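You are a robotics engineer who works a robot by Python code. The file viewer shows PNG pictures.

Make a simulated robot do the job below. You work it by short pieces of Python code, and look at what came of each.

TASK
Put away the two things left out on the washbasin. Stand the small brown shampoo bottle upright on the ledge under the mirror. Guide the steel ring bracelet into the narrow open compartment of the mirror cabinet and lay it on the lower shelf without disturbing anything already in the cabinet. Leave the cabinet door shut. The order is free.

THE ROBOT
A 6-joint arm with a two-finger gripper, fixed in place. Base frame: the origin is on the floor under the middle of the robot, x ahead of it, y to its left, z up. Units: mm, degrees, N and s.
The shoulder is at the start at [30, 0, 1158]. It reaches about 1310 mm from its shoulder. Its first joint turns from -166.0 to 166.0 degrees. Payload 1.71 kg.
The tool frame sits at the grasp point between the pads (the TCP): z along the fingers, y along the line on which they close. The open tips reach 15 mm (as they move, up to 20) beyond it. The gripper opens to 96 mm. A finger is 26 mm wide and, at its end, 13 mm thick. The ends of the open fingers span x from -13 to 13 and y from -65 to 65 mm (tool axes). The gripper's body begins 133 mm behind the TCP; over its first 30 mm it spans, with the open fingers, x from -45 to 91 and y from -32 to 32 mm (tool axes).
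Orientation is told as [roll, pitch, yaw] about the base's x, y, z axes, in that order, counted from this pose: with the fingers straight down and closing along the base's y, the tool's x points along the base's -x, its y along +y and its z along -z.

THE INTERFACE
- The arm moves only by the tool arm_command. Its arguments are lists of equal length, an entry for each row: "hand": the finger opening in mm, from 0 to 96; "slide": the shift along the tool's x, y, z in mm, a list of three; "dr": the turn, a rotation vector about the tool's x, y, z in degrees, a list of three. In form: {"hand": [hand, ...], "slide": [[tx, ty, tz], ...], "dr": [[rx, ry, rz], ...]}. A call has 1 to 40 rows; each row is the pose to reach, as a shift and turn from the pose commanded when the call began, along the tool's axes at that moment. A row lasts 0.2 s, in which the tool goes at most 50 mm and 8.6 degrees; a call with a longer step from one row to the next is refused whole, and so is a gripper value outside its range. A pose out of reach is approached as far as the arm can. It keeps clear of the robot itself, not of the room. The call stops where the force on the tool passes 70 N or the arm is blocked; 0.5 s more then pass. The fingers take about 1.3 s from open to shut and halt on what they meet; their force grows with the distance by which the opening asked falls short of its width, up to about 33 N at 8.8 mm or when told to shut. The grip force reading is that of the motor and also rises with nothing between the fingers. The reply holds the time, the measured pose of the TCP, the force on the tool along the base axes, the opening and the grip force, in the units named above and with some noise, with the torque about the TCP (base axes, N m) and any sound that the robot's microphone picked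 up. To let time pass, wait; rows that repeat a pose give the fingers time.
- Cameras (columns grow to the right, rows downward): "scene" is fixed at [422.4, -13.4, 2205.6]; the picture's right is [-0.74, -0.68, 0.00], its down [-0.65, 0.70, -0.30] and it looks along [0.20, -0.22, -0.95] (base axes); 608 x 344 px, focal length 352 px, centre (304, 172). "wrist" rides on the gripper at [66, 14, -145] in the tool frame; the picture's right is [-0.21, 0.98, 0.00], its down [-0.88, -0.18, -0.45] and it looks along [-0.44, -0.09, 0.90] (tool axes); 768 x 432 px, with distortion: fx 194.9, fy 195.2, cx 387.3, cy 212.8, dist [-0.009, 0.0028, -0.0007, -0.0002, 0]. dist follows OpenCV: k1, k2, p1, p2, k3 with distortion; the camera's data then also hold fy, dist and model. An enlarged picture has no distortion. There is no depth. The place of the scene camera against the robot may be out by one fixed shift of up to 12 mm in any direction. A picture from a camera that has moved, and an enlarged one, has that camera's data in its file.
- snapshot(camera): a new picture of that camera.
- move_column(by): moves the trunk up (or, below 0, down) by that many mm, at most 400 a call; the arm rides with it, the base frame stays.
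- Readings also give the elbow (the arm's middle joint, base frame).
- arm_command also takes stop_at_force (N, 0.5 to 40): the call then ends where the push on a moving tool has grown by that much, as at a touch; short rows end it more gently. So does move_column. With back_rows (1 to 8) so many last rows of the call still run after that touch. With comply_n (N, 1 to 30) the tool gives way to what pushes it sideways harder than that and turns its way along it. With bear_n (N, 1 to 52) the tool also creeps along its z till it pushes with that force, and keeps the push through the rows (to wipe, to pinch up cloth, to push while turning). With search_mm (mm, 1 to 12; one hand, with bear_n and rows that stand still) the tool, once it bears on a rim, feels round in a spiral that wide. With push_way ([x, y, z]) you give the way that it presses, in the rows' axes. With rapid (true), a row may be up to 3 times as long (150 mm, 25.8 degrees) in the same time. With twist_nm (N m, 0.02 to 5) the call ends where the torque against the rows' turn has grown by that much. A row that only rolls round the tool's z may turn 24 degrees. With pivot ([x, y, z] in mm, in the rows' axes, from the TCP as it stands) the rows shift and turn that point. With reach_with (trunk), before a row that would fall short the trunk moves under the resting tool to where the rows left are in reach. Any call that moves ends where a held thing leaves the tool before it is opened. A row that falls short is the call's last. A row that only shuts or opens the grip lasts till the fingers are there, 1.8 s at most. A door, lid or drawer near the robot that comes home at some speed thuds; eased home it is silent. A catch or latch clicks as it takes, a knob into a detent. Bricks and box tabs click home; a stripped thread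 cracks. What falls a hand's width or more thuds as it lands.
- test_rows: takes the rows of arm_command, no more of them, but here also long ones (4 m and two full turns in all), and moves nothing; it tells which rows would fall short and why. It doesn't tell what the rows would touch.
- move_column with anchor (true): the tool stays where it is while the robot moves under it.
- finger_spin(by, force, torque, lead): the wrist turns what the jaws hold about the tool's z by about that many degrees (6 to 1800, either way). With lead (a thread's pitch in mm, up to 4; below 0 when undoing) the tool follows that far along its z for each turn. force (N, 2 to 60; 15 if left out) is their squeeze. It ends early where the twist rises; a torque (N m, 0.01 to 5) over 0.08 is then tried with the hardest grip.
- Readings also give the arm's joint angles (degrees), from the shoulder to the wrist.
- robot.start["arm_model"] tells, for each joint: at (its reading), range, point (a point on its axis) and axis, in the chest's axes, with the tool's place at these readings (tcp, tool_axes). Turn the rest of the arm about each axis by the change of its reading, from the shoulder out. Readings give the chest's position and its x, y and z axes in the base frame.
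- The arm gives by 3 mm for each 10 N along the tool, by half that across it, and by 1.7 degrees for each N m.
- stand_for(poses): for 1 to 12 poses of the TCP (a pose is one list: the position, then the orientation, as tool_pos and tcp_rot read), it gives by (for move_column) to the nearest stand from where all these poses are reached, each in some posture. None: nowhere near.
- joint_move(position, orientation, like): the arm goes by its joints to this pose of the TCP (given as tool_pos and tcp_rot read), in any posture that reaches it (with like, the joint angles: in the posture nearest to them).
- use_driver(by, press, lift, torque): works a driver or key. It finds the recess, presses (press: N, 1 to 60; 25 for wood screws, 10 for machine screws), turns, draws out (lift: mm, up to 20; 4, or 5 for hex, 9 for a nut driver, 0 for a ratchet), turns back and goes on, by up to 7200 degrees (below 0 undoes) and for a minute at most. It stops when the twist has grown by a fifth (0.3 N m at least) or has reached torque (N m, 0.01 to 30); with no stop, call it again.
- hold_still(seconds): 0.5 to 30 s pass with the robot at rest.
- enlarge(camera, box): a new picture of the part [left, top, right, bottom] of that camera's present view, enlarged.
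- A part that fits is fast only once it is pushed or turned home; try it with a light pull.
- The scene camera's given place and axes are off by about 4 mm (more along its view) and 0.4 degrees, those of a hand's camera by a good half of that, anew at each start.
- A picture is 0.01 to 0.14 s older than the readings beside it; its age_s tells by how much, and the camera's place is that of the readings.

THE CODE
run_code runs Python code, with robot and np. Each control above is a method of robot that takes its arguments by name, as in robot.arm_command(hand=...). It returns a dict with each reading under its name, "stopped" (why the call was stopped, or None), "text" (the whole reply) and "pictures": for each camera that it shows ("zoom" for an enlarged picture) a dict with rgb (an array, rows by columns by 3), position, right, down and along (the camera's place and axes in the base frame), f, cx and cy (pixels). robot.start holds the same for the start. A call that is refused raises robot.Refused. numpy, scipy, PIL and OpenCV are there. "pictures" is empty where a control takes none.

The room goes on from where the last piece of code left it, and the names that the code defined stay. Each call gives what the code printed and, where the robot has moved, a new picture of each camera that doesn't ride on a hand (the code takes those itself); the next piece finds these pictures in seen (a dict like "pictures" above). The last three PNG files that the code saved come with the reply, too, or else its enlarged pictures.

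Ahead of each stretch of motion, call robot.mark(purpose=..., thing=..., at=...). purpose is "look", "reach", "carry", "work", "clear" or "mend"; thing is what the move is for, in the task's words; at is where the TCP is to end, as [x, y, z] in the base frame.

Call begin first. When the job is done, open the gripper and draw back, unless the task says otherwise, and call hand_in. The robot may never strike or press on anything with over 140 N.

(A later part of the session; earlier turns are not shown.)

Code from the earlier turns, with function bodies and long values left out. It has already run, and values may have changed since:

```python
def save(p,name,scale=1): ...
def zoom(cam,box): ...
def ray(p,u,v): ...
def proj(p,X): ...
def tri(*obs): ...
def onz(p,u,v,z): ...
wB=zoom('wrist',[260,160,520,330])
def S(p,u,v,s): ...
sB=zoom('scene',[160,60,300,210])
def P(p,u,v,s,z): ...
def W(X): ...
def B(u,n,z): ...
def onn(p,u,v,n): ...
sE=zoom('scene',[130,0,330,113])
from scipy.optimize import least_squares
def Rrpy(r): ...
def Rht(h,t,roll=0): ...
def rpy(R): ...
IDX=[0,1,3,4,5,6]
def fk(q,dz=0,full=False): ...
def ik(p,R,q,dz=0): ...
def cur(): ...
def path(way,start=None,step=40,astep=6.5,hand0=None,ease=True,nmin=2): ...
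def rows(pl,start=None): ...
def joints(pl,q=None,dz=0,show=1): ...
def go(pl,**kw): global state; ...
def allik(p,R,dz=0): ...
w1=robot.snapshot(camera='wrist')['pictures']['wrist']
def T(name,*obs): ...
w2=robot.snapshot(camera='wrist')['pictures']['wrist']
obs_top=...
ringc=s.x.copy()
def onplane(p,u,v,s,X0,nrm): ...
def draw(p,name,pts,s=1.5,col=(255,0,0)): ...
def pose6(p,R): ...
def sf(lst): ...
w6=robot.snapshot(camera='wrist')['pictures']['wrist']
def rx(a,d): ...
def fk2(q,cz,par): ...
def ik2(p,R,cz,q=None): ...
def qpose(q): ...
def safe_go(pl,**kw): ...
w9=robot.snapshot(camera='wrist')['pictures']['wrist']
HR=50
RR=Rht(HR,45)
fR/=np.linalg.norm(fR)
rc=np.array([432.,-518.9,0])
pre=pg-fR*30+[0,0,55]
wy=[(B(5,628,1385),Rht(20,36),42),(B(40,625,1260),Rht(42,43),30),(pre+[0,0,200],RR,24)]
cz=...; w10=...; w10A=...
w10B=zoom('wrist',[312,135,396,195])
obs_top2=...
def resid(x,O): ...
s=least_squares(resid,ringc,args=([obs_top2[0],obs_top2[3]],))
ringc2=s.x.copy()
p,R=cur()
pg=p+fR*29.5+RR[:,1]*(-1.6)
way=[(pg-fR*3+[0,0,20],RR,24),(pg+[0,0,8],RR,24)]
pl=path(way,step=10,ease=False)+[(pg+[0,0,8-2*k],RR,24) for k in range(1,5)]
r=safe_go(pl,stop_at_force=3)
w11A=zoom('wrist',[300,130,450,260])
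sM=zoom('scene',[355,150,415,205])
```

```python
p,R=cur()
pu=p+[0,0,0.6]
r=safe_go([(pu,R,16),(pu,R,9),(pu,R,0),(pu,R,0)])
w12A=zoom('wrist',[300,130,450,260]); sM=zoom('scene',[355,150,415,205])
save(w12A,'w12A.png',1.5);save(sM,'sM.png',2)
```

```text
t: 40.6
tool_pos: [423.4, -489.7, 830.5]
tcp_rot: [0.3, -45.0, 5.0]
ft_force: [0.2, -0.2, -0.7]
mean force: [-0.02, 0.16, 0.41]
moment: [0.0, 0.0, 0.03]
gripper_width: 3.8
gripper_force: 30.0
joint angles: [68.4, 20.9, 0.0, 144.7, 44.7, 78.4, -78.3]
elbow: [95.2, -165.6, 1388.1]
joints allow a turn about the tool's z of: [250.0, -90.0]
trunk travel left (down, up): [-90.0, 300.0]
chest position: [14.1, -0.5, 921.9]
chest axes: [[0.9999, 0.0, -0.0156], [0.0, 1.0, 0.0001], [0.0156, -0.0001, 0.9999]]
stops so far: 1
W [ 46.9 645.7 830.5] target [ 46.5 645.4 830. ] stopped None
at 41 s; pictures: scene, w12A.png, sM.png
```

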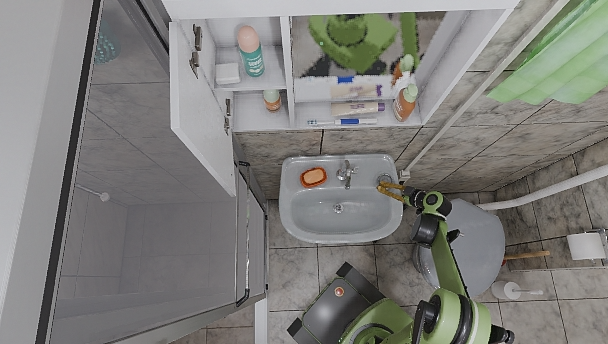

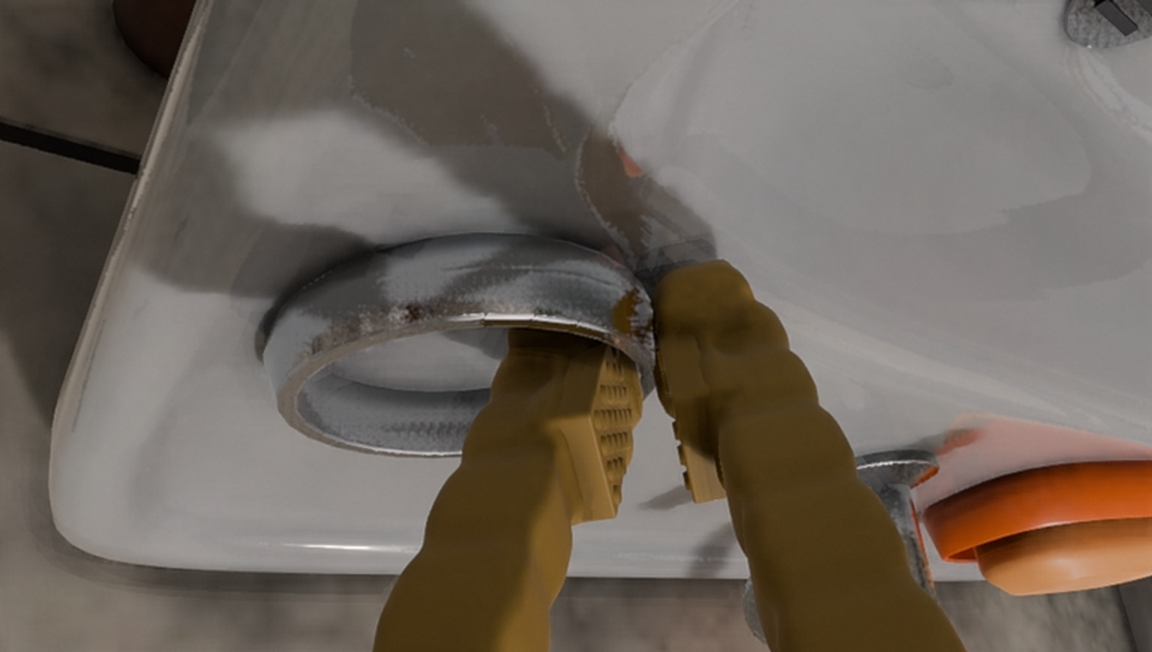

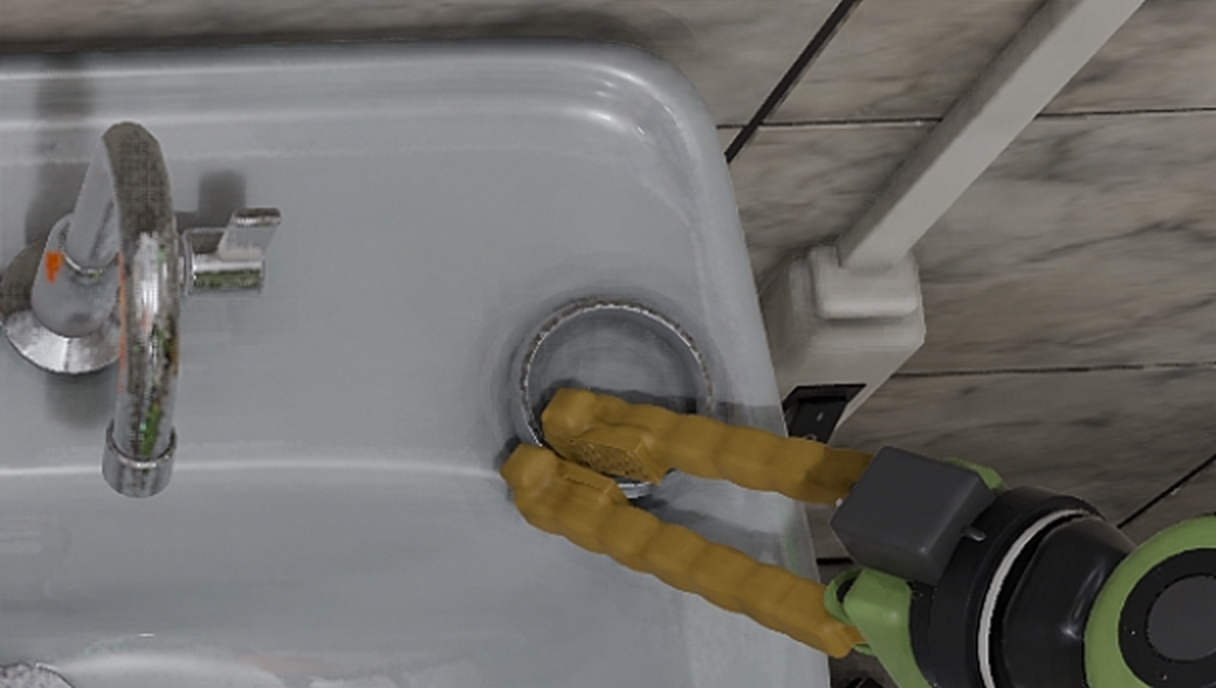

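```python
p,R=cur();w=W(p)
robot.mark(purpose='carry',thing='steel ring bracelet',at=[float(x) for x in B(-425,695,1381)])
wy=[(B(w[0],w[1],w[2]+35),RR,0),(B(20,648,1020),RR,0),(B(-120,645,1135),RR,0),(B(-355,595,1200),RR,0)]
pl=path(wy,step=36,hand0=0)
print([tuple(ik2(x[0],x[1],cz)[[0,1,3]].round(1).tolist()) for x in pl])
r=safe_go(pl)
w13=robot.snapshot(camera='wrist')['pictures']['wrist']; w13A=zoom('wrist',[300,130,450,260])
save(w13,'w13.png',1.5);save(w13A,'w13A.png',1.5)
```

```text
[(68.3, 19.3, 142.8), (68.3, 15.5, 137.9), (68.1, 12.0, 132.9), (67.6, 8.8, 127.9), (66.9, 5.9, 123.1), (65.9, 3.3, 118.5), (64.2, 1.0, 114.3), (61.7, -1.1, 110.8), (58.7, -2.9, 107.9), (55.4, -4.4, 105.3), (52.0, -5.7, 103.0), (48.3, -6.8, 101.0), (44.5, -7.8, 99.1), (40.6, -8.6, 97.4), (36.6, -9.1, 96.0), (32.5, -9.4, 94.9), (28.3, -9.5, 94.0), (24.1, -9.3, 93.6), (22.7, -9.2, 93.5)]
t: 44.9
tool_pos: [671.2, -168.2, 1198.8]
tcp_rot: [0.0, -45.0, 4.7]
ft_force: [-0.3, -0.6, -0.6]
moment: [-0.02, 0.02, 0.01]
gripper_width: 3.8
gripper_force: 30.3
joint angles: [22.5, -9.3, 0.0, 93.8, 25.3, 50.3, -36.6]
elbow: [-46.1, 30.6, 1415.1]
joints allow a turn about the tool's z of: [200.0, -130.0]
trunk travel left (down, up): [-90.0, 300.0]
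chest position: [14.1, -0.5, 921.9]
chest axes: [[0.9999, 0.0, -0.0156], [0.0, 1.0, 0.0001], [0.0156, -0.0001, 0.9999]]
stops so far: 1
W [-355.7  593.5 1198.8] target [-355.  595. 1200.] stopped None
at 45 s; pictures: scene, w13.png, w13A.png
```

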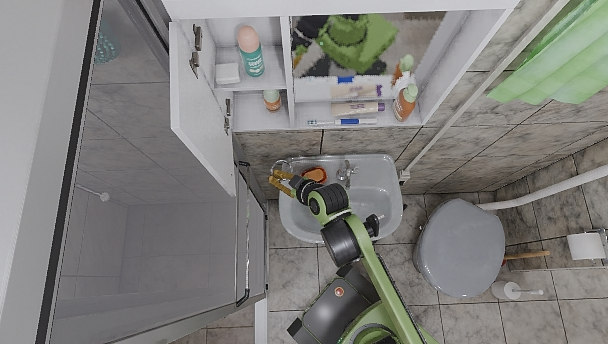

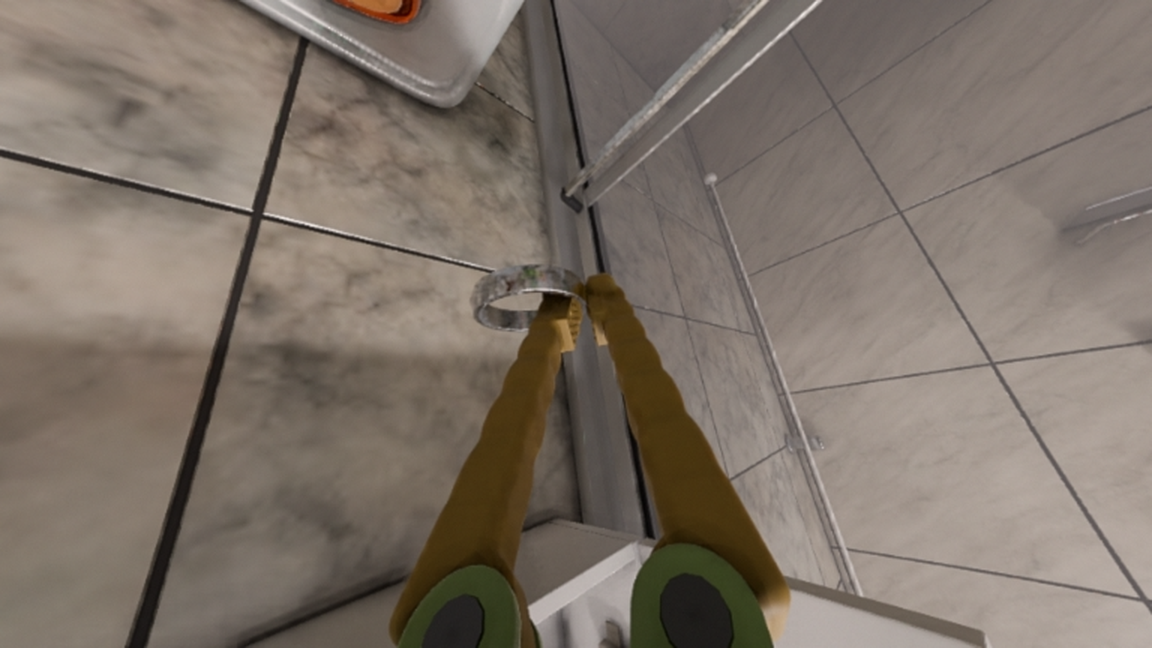

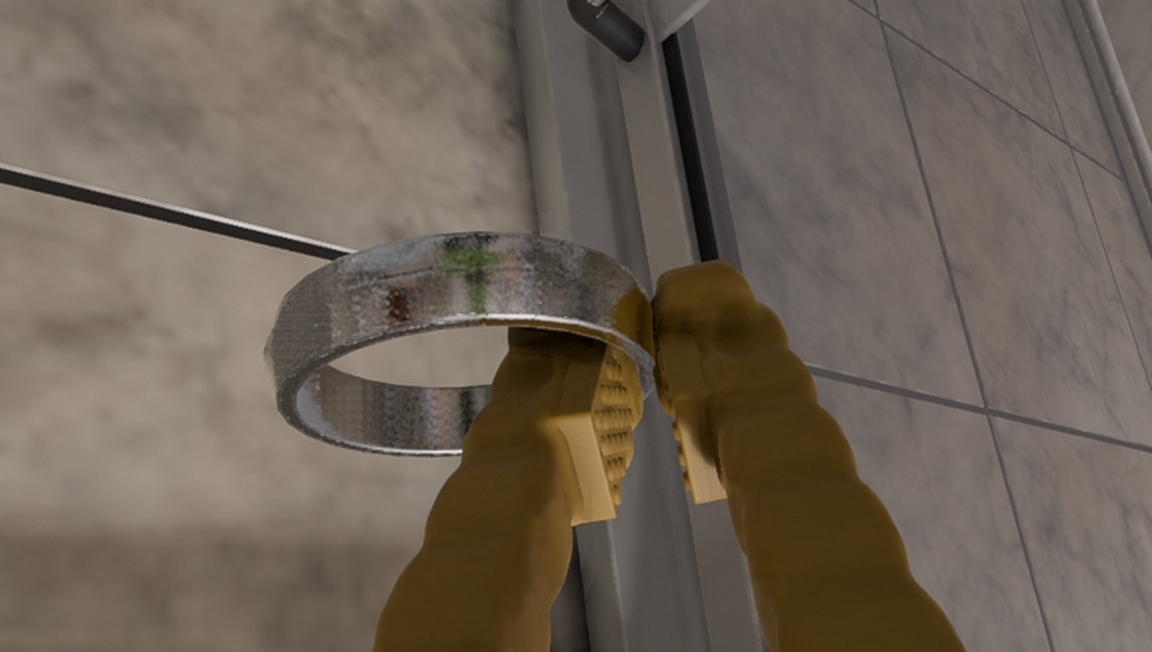

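```python
r=robot.move_column(by=205); state=dict(r); state['hand_cmd']=0; print(r['text']); print(W(np.array(r['tool_pos'])))
cz=state['chest position'][2]
w14=robot.snapshot(camera='wrist')['pictures']['wrist']
w14A=zoom('wrist',[170,130,470,380]); sN=zoom('scene',[205,80,325,190])
save(w14,'w14.png',1.5);save(w14A,'w14A.png',1.5);save(sN,'sN.png',2)
```

```text
t: 47.9
tool_pos: [671.8, -167.2, 1403.0]
tcp_rot: [0.0, -45.0, 4.7]
ft_force: [0.0, 1.2, -0.1]
moment: [0.0, -0.01, -0.01]
gripper_width: 3.8
gripper_force: 30.0
joint angles: [22.5, -9.7, 0.0, 93.8, 25.2, 50.3, -36.6]
elbow: [-48.5, 31.6, 1619.4]
trunk travel left (down, up): [-295.0, 95.0]
chest position: [17.3, -0.2, 1126.2]
chest axes: [[0.9999, 0.0, -0.0155], [0.0, 1.0, 0.0], [0.0155, 0.0, 0.9999]]
stops so far: 1
[-356.8  593.3 1403. ]
at 48 s; pictures: scene, w14.png, w14A.png, sN.png
```

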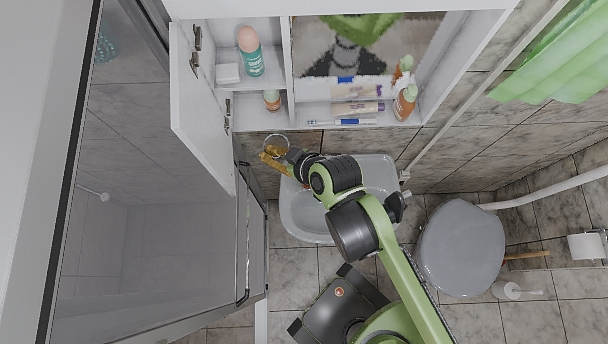

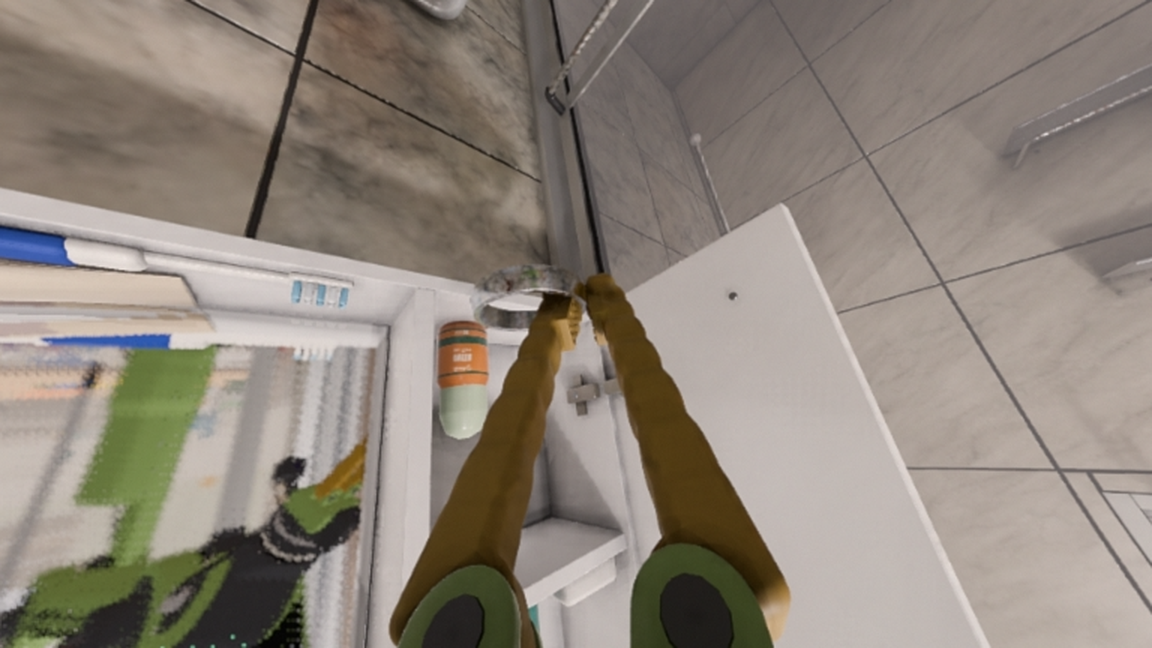

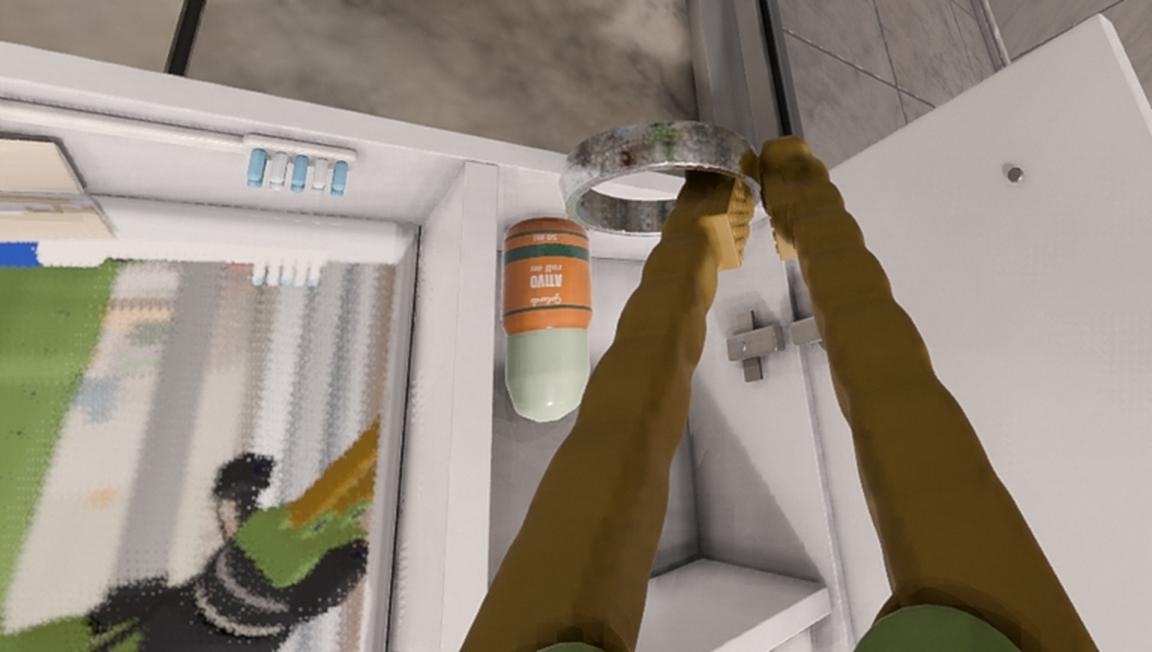

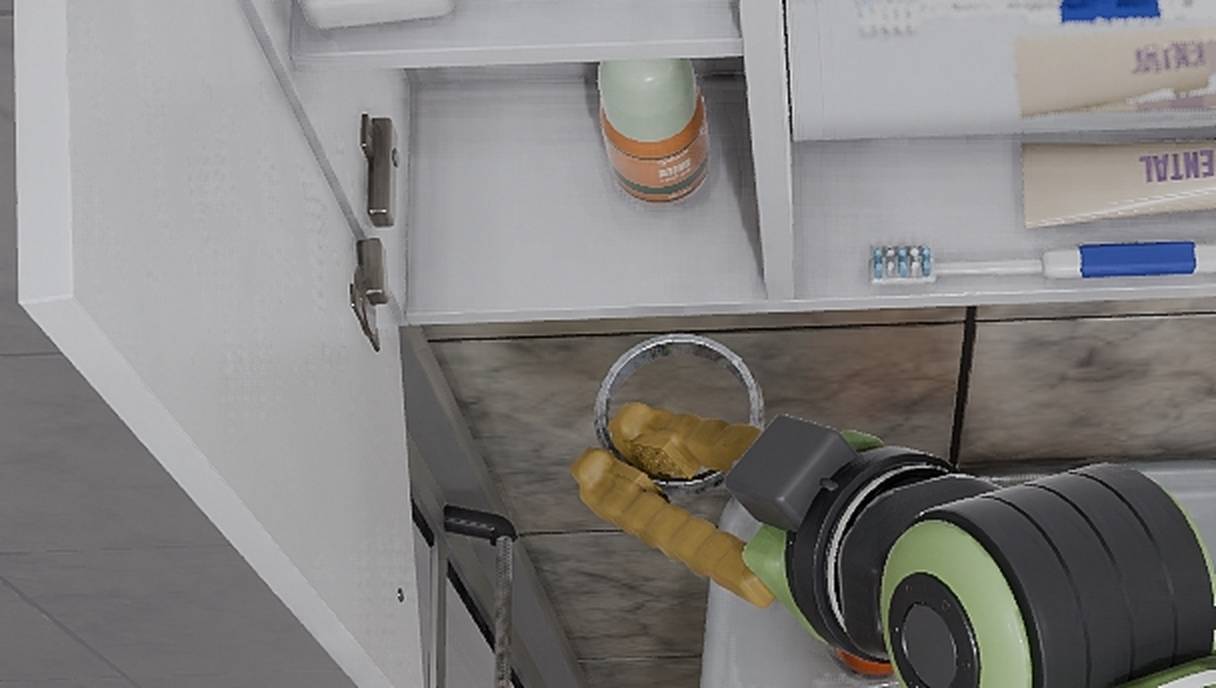

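```python
p,R=cur();w=W(p);print('TCP',w)
zt=p[2]-7.5
pp=[(683,334),(595,410),(764,415),(620,356),(742,357),(605,450),(700,487)]
X=np.array([W(P(sN,u,v,2,zt)) for u,v in pp])
s=least_squares(lambda x:np.hypot(X[:,0]-x[0],X[:,1]-x[1])-x[2],[-340,630,32]);print('ring scene',s.x,s.fun)
ring_s=s.x[:2]
for nm,(u,v),z in [('outer tip',(570,468),p[2]-2),('outer tip2',(580,497),p[2]-2),('outer tip3',(585,450),p[2]-2),('FL',(407,315),1362),('BL',(410,82),1362),('FR',(767,298),1362),('front mid',(600,305),1362),('rollon front',(659,203),1362),('rollon L',(616,178),1362),('rollon R',(708,165),1362)]:
    print(nm,W(P(sN,u,v,2,z)))
# ring from wrist camera
pw=[(500,314),(400,331),(310,366),(277,405),(300,435),(360,452),(430,457),(570,317),(630,339)]
X=np.array([W(P(w13A,u,v,1.5,1198.8-7.5)) for u,v in pw])-np.array([-355.7,593.5,0])
s=least_squares(lambda x:np.hypot(X[:,0]-x[0],X[:,1]-x[1])-x[2],[15,25,32]);print('ring rel TCP (wrist)',s.x,s.fun)
T('div L bottom',S(w14A,498,166,1.5),S(w9,963,199,1.5))
T('div R bottom',S(w14A,466,162,1.5),S(w9,947,203,1.5),S(wB,664,329,1.5))
T('door corner in',S(w14,781,204,1.5),S(w1,926,487,1.5),S(wB,1020,241,1.5))
T('door screw',S(w14A,1015,174,1.5),S(w1,930,571,1.5),S(wB,1006,326,1.5))
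T('hinge screw',S(w14A,745,346,1.5),S(w6,990,393,1.5))
T('shelf FL under',S(w14A,826,586,1.5),S(w6,1143,531,1.5))
T('rail base',S(w14,562,110,1.5),S(w13,578,208,1.5),S(w10,757,405,1.5),S(w6,829,99,1.5))
print('rollon base (wrist)',W(P(w14A,548,217,1.5,1362)),'front edge',W(P(w14A,540,171,1.5,1362)))
for uv in ((504,280),(591,280)):
    o,d=ray(*S(w14A,*uv,1.5)); print(W(o),W(d)*100)
sO=zoom('scene',[215,95,290,145]); save(sO,'sO.png',2)
```

```text
TCP [-356.8  593.3 1403. ]
ring scene [-343.9  632.8   33.3] [-0.5  0.   0.2  0.3  0.1 -0.1 -0.1]
outer tip [-386.5  608.5 1401. ]
outer tip2 [-382.7  596.3 1401. ]
outer tip3 [-380.6  615.7 1401. ]
FL [-458.9  693.9 1362. ]
BL [-459.6  803.6 1362. ]
FR [-308.6  695.3 1362. ]
front mid [-378.4  695.  1362. ]
rollon front [-353.   741.2 1362. ]
rollon L [-371.1  753.7 1362. ]
rollon R [-331.8  758.2 1362. ]
ring rel TCP (wrist) [13.8 27.6 32.5] [ 0.6 -1.  -0.8  0.5  0.9 -0.1 -0.5  0.9 -0.4]
div L bottom [-306.6  678.  1363.9] [2.2, 2.2]
div R bottom [-296.1  680.3 1363.7] [2.6, 2.3, 0.9]
door corner in [-451.2  504.9 1353.7] [2.5, 1.2, 1.4]
door screw [-453.9  548.  1395.3] [1.9, 1.6, 0.6]
hinge screw [-450.5  713.  1434.4] [1.8, 1.8]
shelf FL under [-452.6  681.  1548.4] [0.8, 0.8]
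rail base [-513.3  732.4  956.5] [8.1, 3.5, 15.1, 4.2]
rollon base (wrist) [-342.8  723.5 1362. ] front edge [-321.4  675.1 1362. ]
[-251.9  485.8 1458.3] [-27.7  92.8 -24.8]
[-251.9  485.8 1458.3] [-41.4  87.8 -23.9]
at 48 s; pictures: sO.png
```

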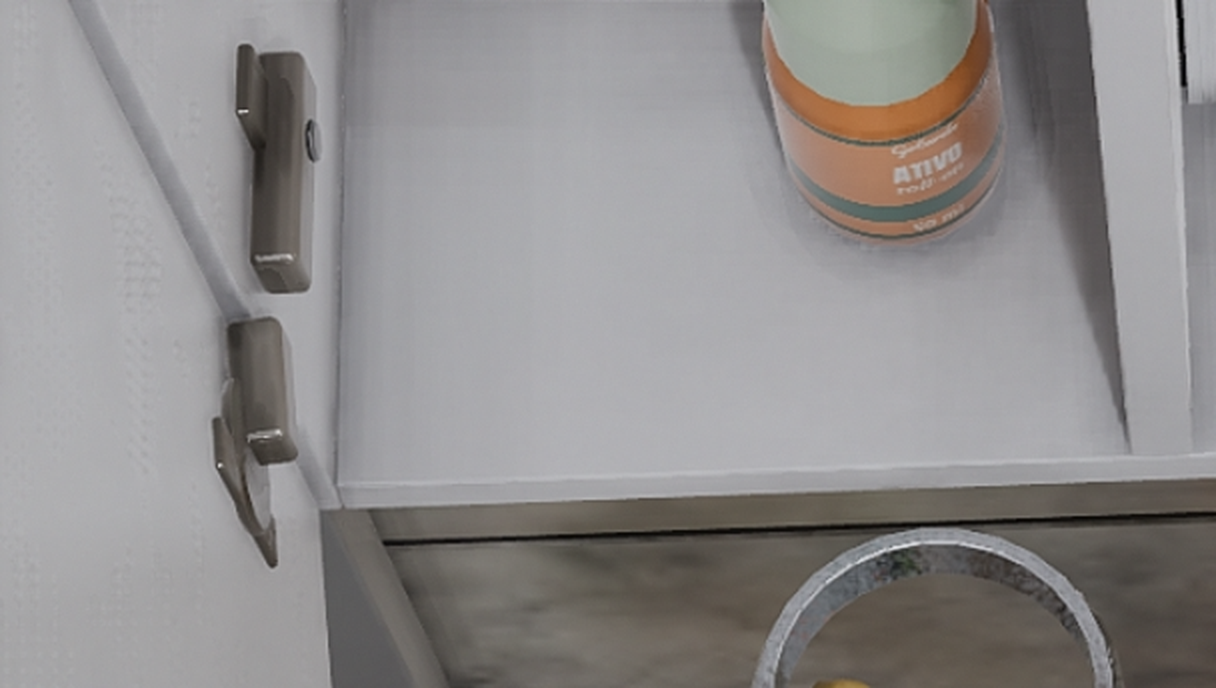

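```python
RC=Rht(54,45)
wy=[(B(-392,650,1397),Rht(52,45),0),(B(-412,680,1393),RC,0),(B(-419.5,696,1391),RC,0)]
r=safe_go(path(wy,step=14,hand0=0))
w15=robot.snapshot(camera='wrist')['pictures']['wrist']
w15A=zoom('wrist',[220,110,480,300]); sO=zoom('scene',[210,85,300,145])
save(w15,'w15.png',1.5);save(w15A,'w15A.png',1.5);save(sO,'sO.png',2)
```

```text
t: 50.6
tool_pos: [789.0, -195.1, 1391.6]
tcp_rot: [0.0, -44.9, 9.0]
ft_force: [0.4, 0.1, -0.8]
moment: [0.0, -0.02, 0.02]
gripper_width: 3.8
gripper_force: 29.7
joint angles: [21.8, 4.9, 0.0, 95.5, 27.8, 51.9, -40.6]
elbow: [71.6, -17.6, 1624.7]
joints allow a turn about the tool's z of: [210.0, -130.0]
trunk travel left (down, up): [-295.0, 95.0]
chest position: [17.4, -0.2, 1126.3]
chest axes: [[0.9999, 0.0, -0.0156], [0.0, 1.0, -0.0001], [0.0156, 0.0001, 0.9999]]
stops so far: 1
W [-420.   695.9 1391.6] target [-419.5  696.  1391. ] stopped None
at 51 s; pictures: scene, w15.png, w15A.png, sO.png
```

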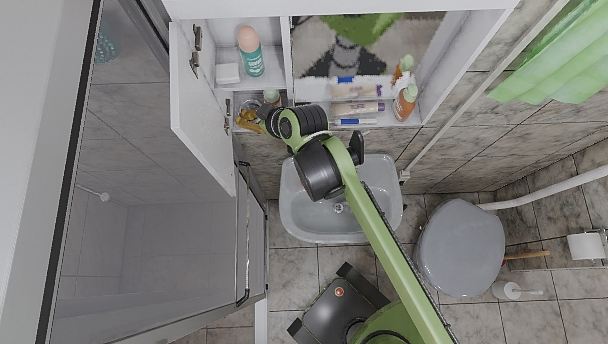

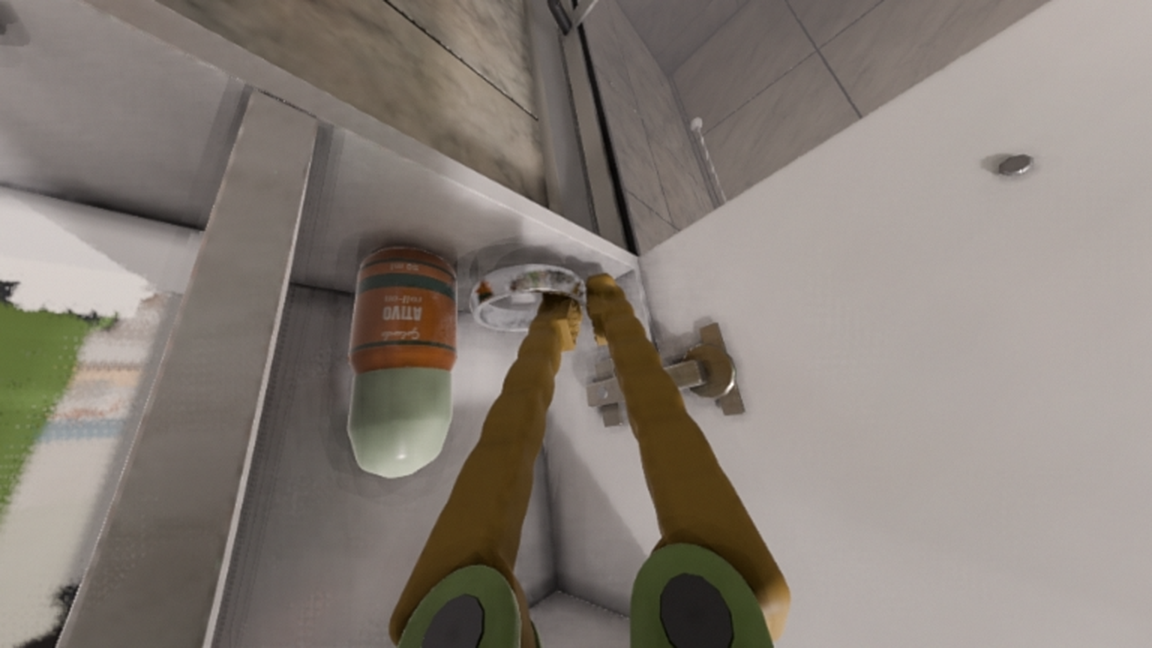

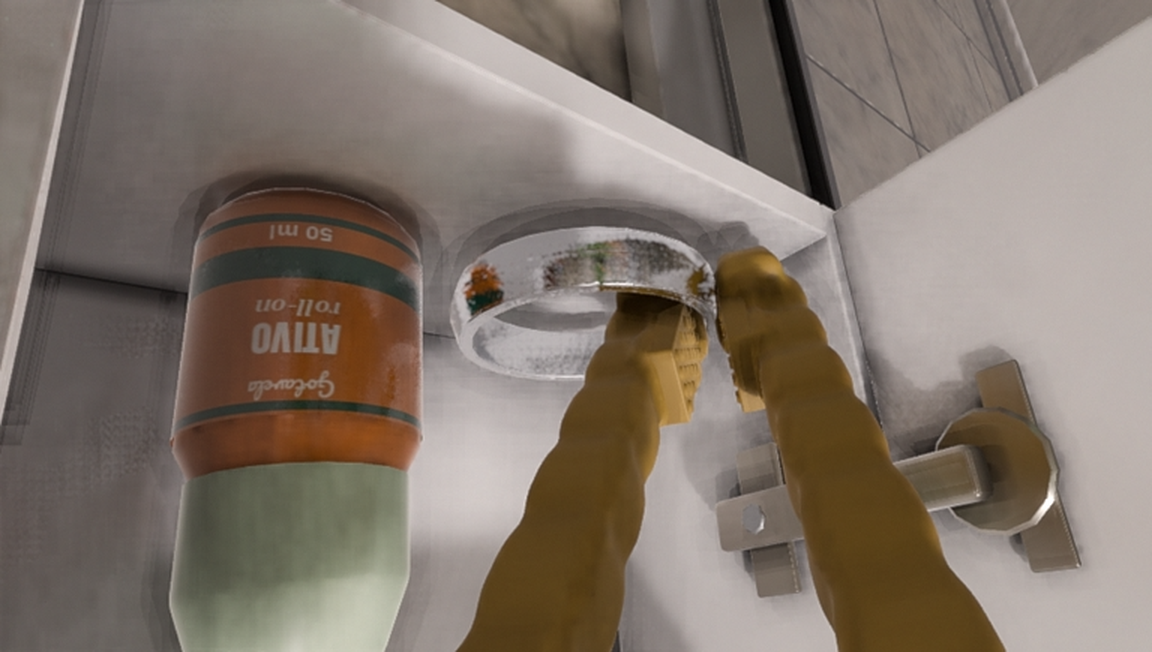

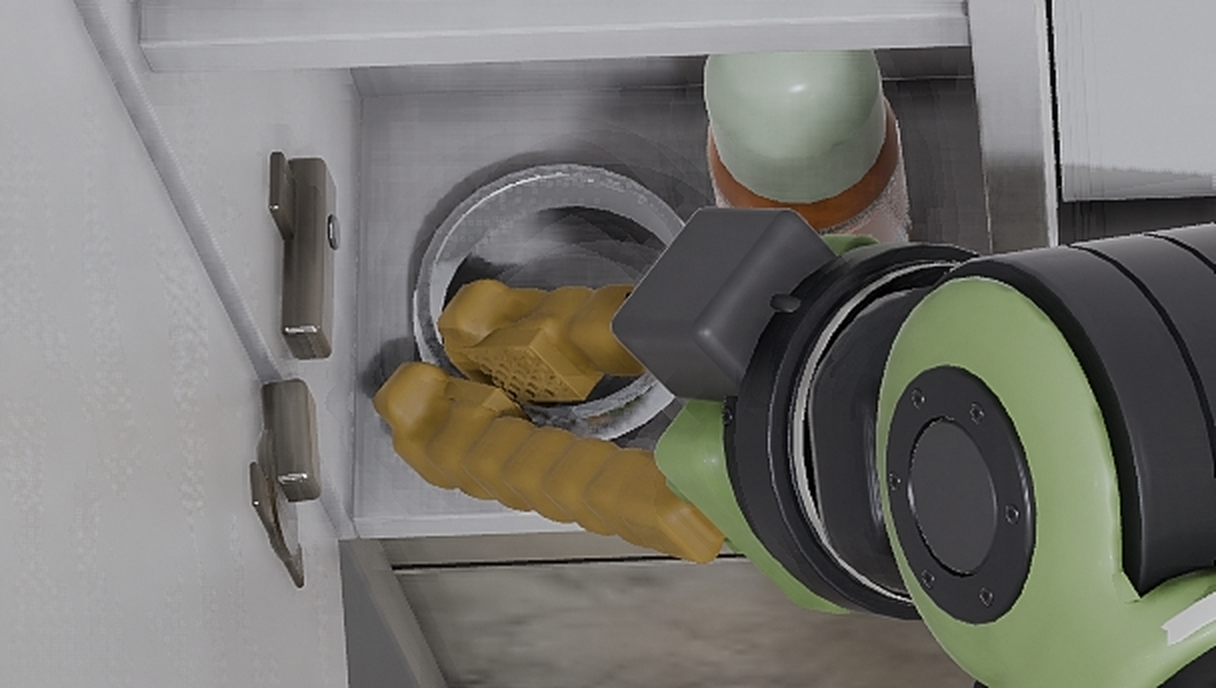

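```python
p,R=cur()
print('tip',W(P(sO,374,403,2,p[2]-2)),'ring L',W(P(sO,414,310,2,p[2]-7.5)),'ring far',W(P(sO,565,164,2,p[2]-7.5)))
pl=[(p+np.array([0,0,-dz]),R,0) for dz in (3,6,7.5,9,10.5,12,13.5,15)]
r=safe_go(pl,stop_at_force=2.5)
w16A=zoom('wrist',[270,130,450,260]); sO=zoom('scene',[210,85,300,145])
save(w16A,'w16A.png',1.5);save(sO,'sO.png',2)
```

```text
tip [-449.3  709.4 1389.6] ring L [-441.8  734.8 1384.1] ring far [-407.8  770.3 1384.1]
t: 52.4
tool_pos: [789.4, -195.1, 1381.7]
tcp_rot: [-0.1, -44.9, 9.0]
ft_force: [-0.1, -0.4, 1.6]
moment: [-0.02, -0.07, -0.03]
gripper_width: 3.8
gripper_force: 30.5
joint angles: [21.8, 5.0, 0.0, 96.8, 27.8, 51.8, -40.6]
elbow: [71.9, -16.9, 1626.8]
joints allow a turn about the tool's z of: [210.0, -130.0]
trunk travel left (down, up): [-294.0, 96.0]
chest position: [17.4, -0.2, 1126.3]
chest axes: [[0.9999, 0.0, -0.0156], [0.0, 1.0, 0.0], [0.0156, 0.0, 0.9999]]
stops so far: 1
stopped in row 7: the force on the tool changed by as much as was asked; the commanded pose now lies on the row's line, as far along as the tool got
W [-420.2  696.1 1381.7] target [-420.   695.9 1376.6] stopped stopped in row 7: the force on the tool changed by as much as was asked; the commanded pose now lies on the row's line, as far along as the tool got
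at 52 s; pictures: scene, w16A.png, sO.png
```

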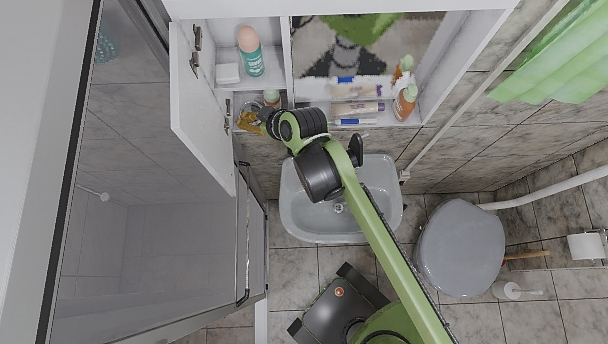

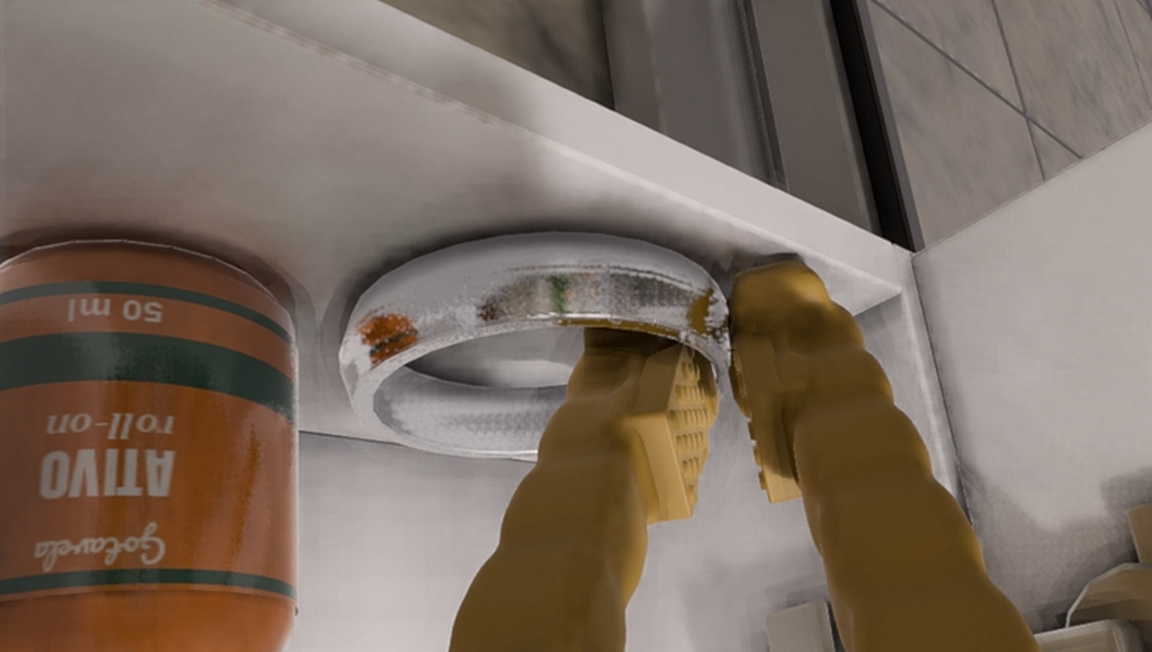

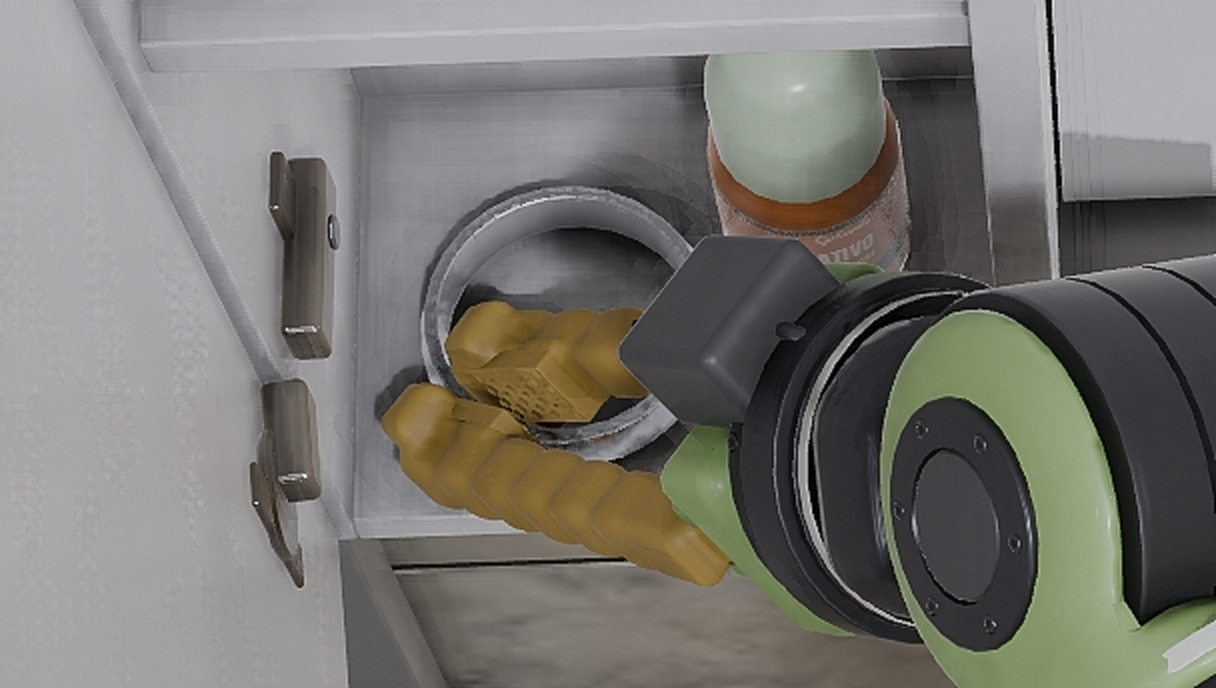

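```python
p,R=cur(); fC=np.array([R[0,2],R[1,2],0]);fC/=np.linalg.norm(fC)
robot.mark(purpose='clear',thing='steel ring bracelet',at=[float(x) for x in B(-385,615,1440)])
po=p+[0,0,0.8]-R[:,1]*0.8
wy=[(po+[0,0,20]-fC*5,R,13),(B(-400,668,1418),Rht(52,45),13),(B(-380,610,1442),Rht(40,45),22)]
pl=[(po,R,13),(po,R,13),(po,R,13)]+path(wy,start=(po,R),step=16,hand0=13)
r=safe_go(pl)
w17=robot.snapshot(camera='wrist')['pictures']['wrist']
w17A=zoom('wrist',[220,90,480,290]); sO=zoom('scene',[210,85,300,145])
save(w17,'w17.png',1.5);save(w17A,'w17A.png',1.5);save(sO,'sO.png',2)
```

```text
t: 55.4
tool_pos: [697.8, -165.1, 1443.0]
tcp_rot: [0.1, -44.8, -4.5]
ft_force: [-0.1, -0.6, -0.1]
moment: [0.01, -0.01, 0.0]
gripper_width: 21.9
gripper_force: 0.0
joint angles: [18.0, -8.3, 0.0, 88.9, 13.5, 45.9, -18.9]
elbow: [-36.6, 20.3, 1619.7]
joints allow a turn about the tool's z of: [190.0, -150.0]
trunk travel left (down, up): [-294.0, 96.0]
chest position: [17.3, -0.3, 1126.3]
chest axes: [[0.9999, 0.0, -0.0155], [0.0, 1.0, 0.0001], [0.0155, -0.0001, 0.9999]]
stops so far: 1
W [-376.7  610.2 1443. ] target [-380.  610. 1442.] stopped None
at 55 s; pictures: scene, w17.png, w17A.png, sO.png
```

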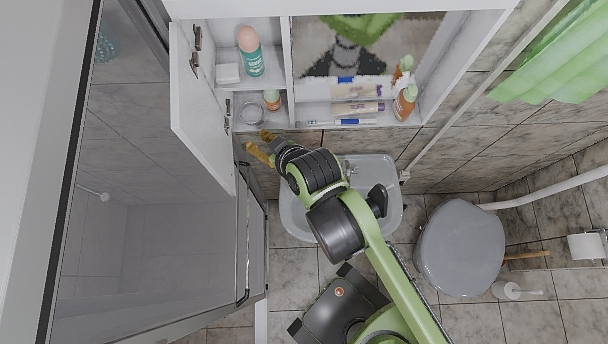

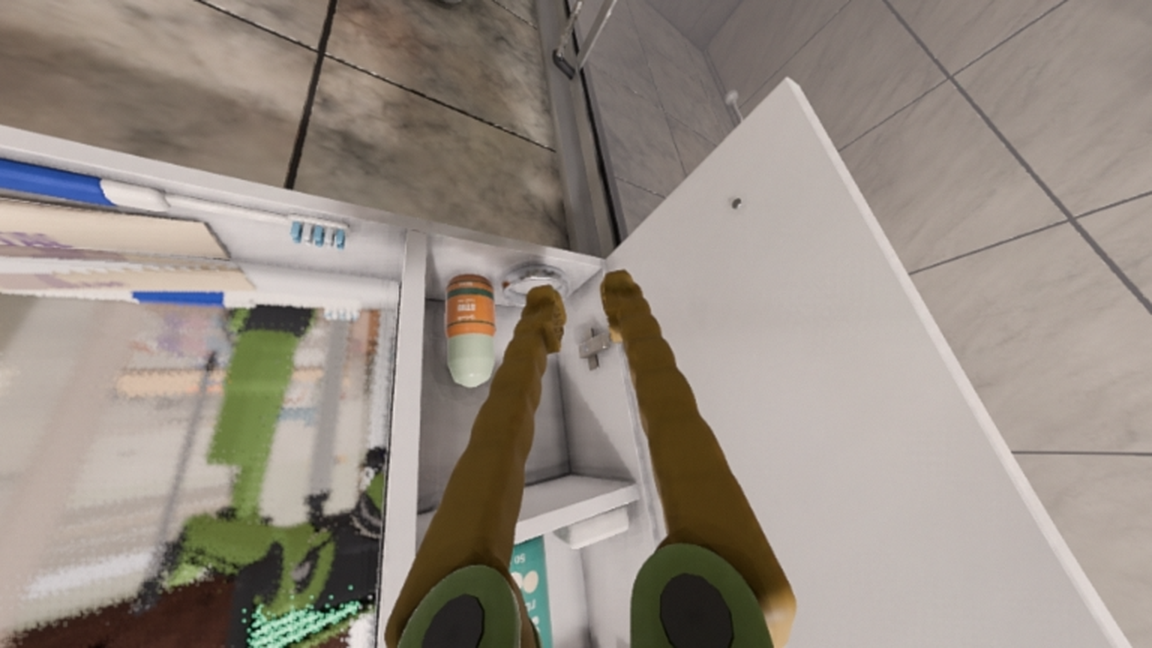

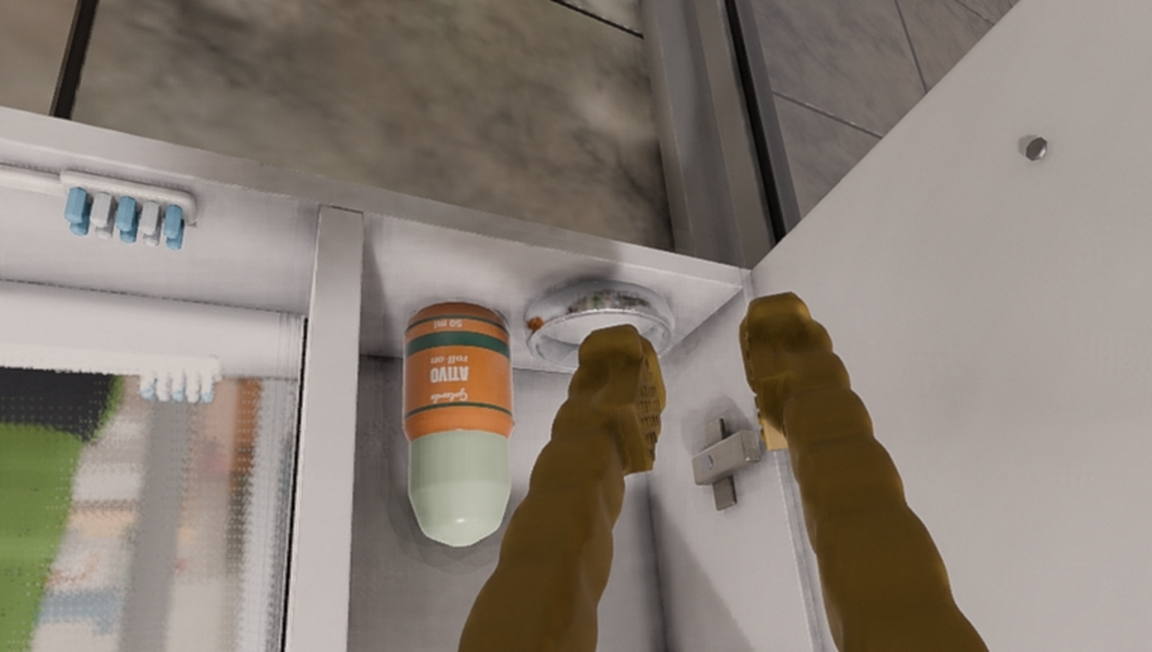

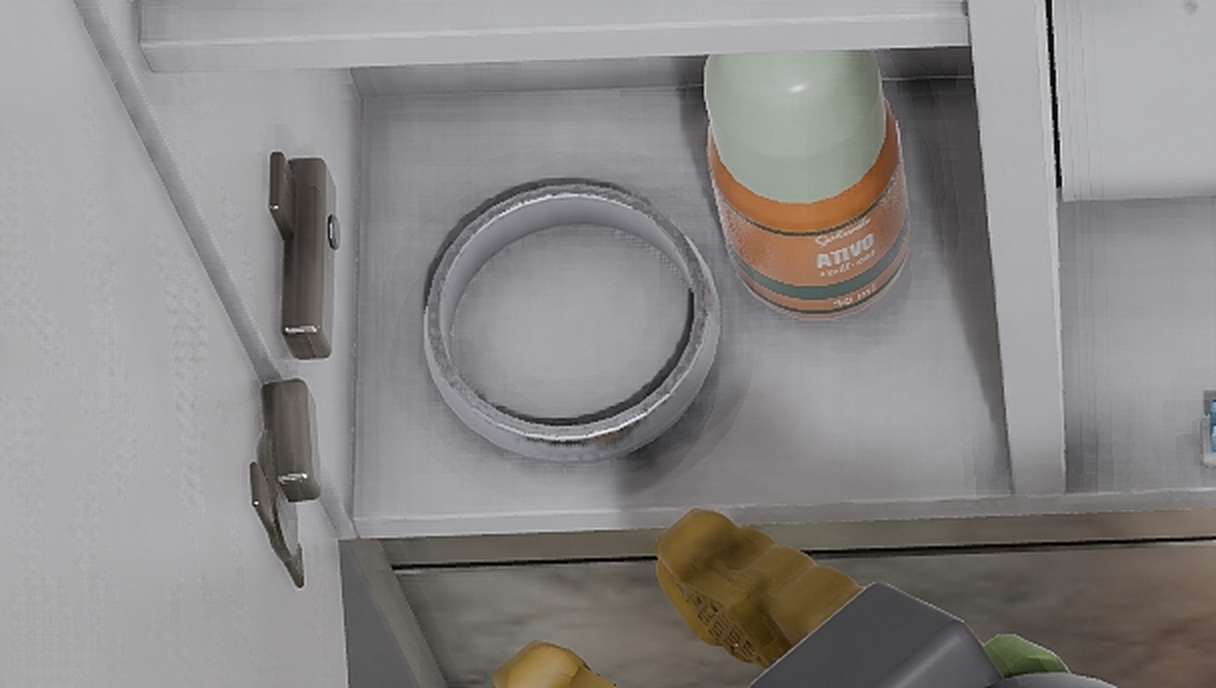

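```python
T('door corner in',S(w14,781,204,1.5),S(w17,786,77,1.5),S(w1,926,487,1.5))
T('door corner out',S(w14,789,207,1.5),S(w17,800,85,1.5),S(w1,931,488,1.5),S(w13,985,633,1.5))
T('door screw',S(w14A,1015,174,1.5),S(w17A,1036,149,1.5),S(w15,1016,165,1.5))
T('door hinge-end in bottom',S(w17A,752,270,1.5),S(w15A,836,210,1.5),S(w6,1005,306,1.5))
T('comp FL',S(w17A,743,287,1.5),S(w15A,826,237,1.5),S(w6,1003,316,1.5))
T('rail base',S(w14,562,110,1.5),S(w13,578,208,1.5),S(w17,572,76,1.5),S(w2,812,336,1.5))
for nm,(u,v) in {'top free in':(375,310),'top free out':(337,317)}.items():
    for z in (1760,1770): print(nm,z,W(P(sB,u,v,2,z)))
for nm,(u,v) in {'top hinge in':(287,133),'top hinge out':(240,135)}.items():
    for z in (1760,1770): print(nm,z,W(P(sE,u,v,2,z)))
def Kpose(ku,kn,h,z=1460,t=45):
    Rr=Rht(h,t); f=np.array([Rr[0,2],Rr[1,2],0]);f/=np.linalg.norm(f)
    return B(ku,kn,z)-Rr[:,1]*50-f*17,Rr
wy=[Kpose(-418,530,26,1455)+(55,),Kpose(-432,490,16)+(85,),Kpose(-458,478,12)+(96,),Kpose(-478,488,11)+(96,)]
pl=path(wy,step=22,astep=5,hand0=22)
for x in pl:
    f=np.array([x[1][0,2],x[1][1,2],0]);f/=np.linalg.norm(f)
    print(W(x[0]),'K',W(x[0]+x[1][:,1]*(x[2]/2+2)+f*18)[:2],'outer',W(x[0]+x[1][:,1]*(x[2]/2+17)+f*14)[:2],round(x[2]),ik2(x[0],x[1],cz)[IDX])
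print(robot.test_rows(**rows(pl))['text'])
```

```text
door corner in [-443.4  503.2 1357.5] [1.4, 0.5, 1.8]
door corner out [-456.7  502.  1354.8] [2.0, 1.3, 2.2, 0.6]
door screw [-448.8  544.9 1396.7] [0.6, 0.8, 0.3]
door hinge-end in bottom [-461.9  675.  1353.8] [0.4, 0.8, 0.4]
comp FL [-456.3  677.3 1363. ] [0.7, 0.5, 0.6]
rail base [-513.6  725.   961. ] [2.5, 2.6, 2.6, 0.7]
top free in 1760 [-453.1  519.3 1760. ]
top free in 1770 [-449.4  514.6 1770. ]
top free out 1760 [-464.3  517.5 1760. ]
top free out 1770 [-460.4  512.8 1770. ]
top hinge in 1760 [-467.3  696.8 1760. ]
top hinge in 1770 [-463.3  688.1 1770. ]
top hinge out 1760 [-479.1  696.7 1760. ]
top hinge out 1770 [-474.9  688.  1770. ]
[-374.3  603.7 1444.3] K [-396.7  608.7] outer [-405.7  596.1] 24 [ 17.5  -9.   88.5  12.   45.5 -16.6]
[-368.7  583.8 1447.9] K [-393.9  588. ] outer [-403.8  576. ] 32 [ 15.5 -11.6  87.6   6.2  44.6  -8.5]
[-365.6  563.4 1451.2] K [-394.4  566.9] outer [-405.1  555.6] 41 [ 12.9 -13.9  86.7  -0.5  44.2   1. ]
[-365.2  542.6 1454.2] K [-398.3  545.9] outer [-409.8  535.4] 52 [  9.7 -15.8  85.8  -8.   44.7  11.5]
[-367.   521.9 1456.9] K [-405.   525.3] outer [-417.3  515.7] 63 [  6.  -17.3  85.  -15.5  46.3  22.4]
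[-371.1  501.5 1459.2] K [-414.8  505.5] outer [-427.6  496.8] 76 [  2.  -18.2  84.4 -22.4  48.9  32.6]
[-382.6  484.4 1460. ] K [-431.3  489.7] outer [-444.7  481.9] 87 [ -2.3 -18.   84.4 -28.3  52.4  42. ]
[-400.4  473.3 1460. ] K [-452.6  480. ] outer [-466.4  472.9] 95 [ -6.1 -16.8  84.8 -32.3  55.6  48.9]
[-420.   476.7 1460. ] K [-472.6  484.7] outer [-486.5  477.9] 96 [ -7.8 -14.4  85.5 -34.1  57.4  52.1]
[-425.7  480.9 1460. ] K [-478.2  489. ] outer [-492.2  482.2] 96 [ -7.9 -13.5  85.7 -34.2  57.5  52.3]
every row is in reach
at 55 s; pictures: scene
```

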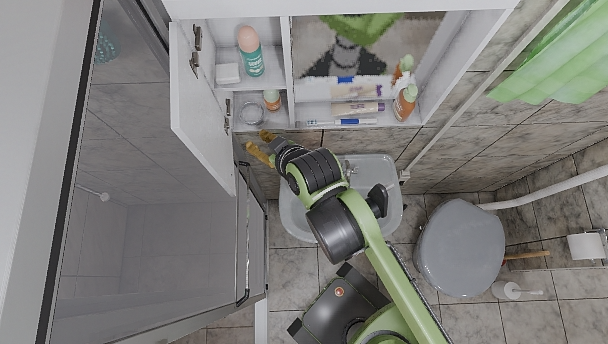

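```python
pe,Re=Kpose(-474,526,11)
robot.mark(purpose='reach',thing='cabinet door',at=[float(x) for x in pe])
wy=[Kpose(-416,530,26,1455)+(55,),Kpose(-430,487,16)+(85,),Kpose(-456,476,12)+(96,),Kpose(-474,486,11)+(96,)]
r=safe_go(path(wy,step=24,astep=5,hand0=22))
w18=robot.snapshot(camera='wrist')['pictures']['wrist']
w18A=zoom('wrist',[330,100,590,300]); sP=zoom('scene',[160,110,310,220])
save(w18,'w18.png',1.5);save(w18A,'w18A.png',1.5);save(sP,'sP.png',2)
```

```text
t: 58.5
tool_pos: [639.7, -39.5, 1461.2]
tcp_rot: [0.2, -45.1, -34.1]
ft_force: [0.0, 0.3, -0.3]
moment: [-0.01, 0.0, -0.01]
gripper_width: 96.0
gripper_force: 0.0
joint angles: [-8.0, -13.8, 0.0, 85.8, -34.3, 57.5, 52.6]
elbow: [-90.5, -17.5, 1610.7]
joints allow a turn about the tool's z of: [120.0, -220.0]
trunk travel left (down, up): [-294.0, 96.0]
chest position: [17.4, -0.2, 1126.3]
chest axes: [[0.9999, 0.0, -0.0156], [0.0, 1.0, 0.0], [0.0156, 0.0, 0.9999]]
stops so far: 1
W [-424.4  480.3 1461.2] target [-421.7  478.9 1460. ] stopped None
at 59 s; pictures: scene, w18.png, w18A.png, sP.png
```

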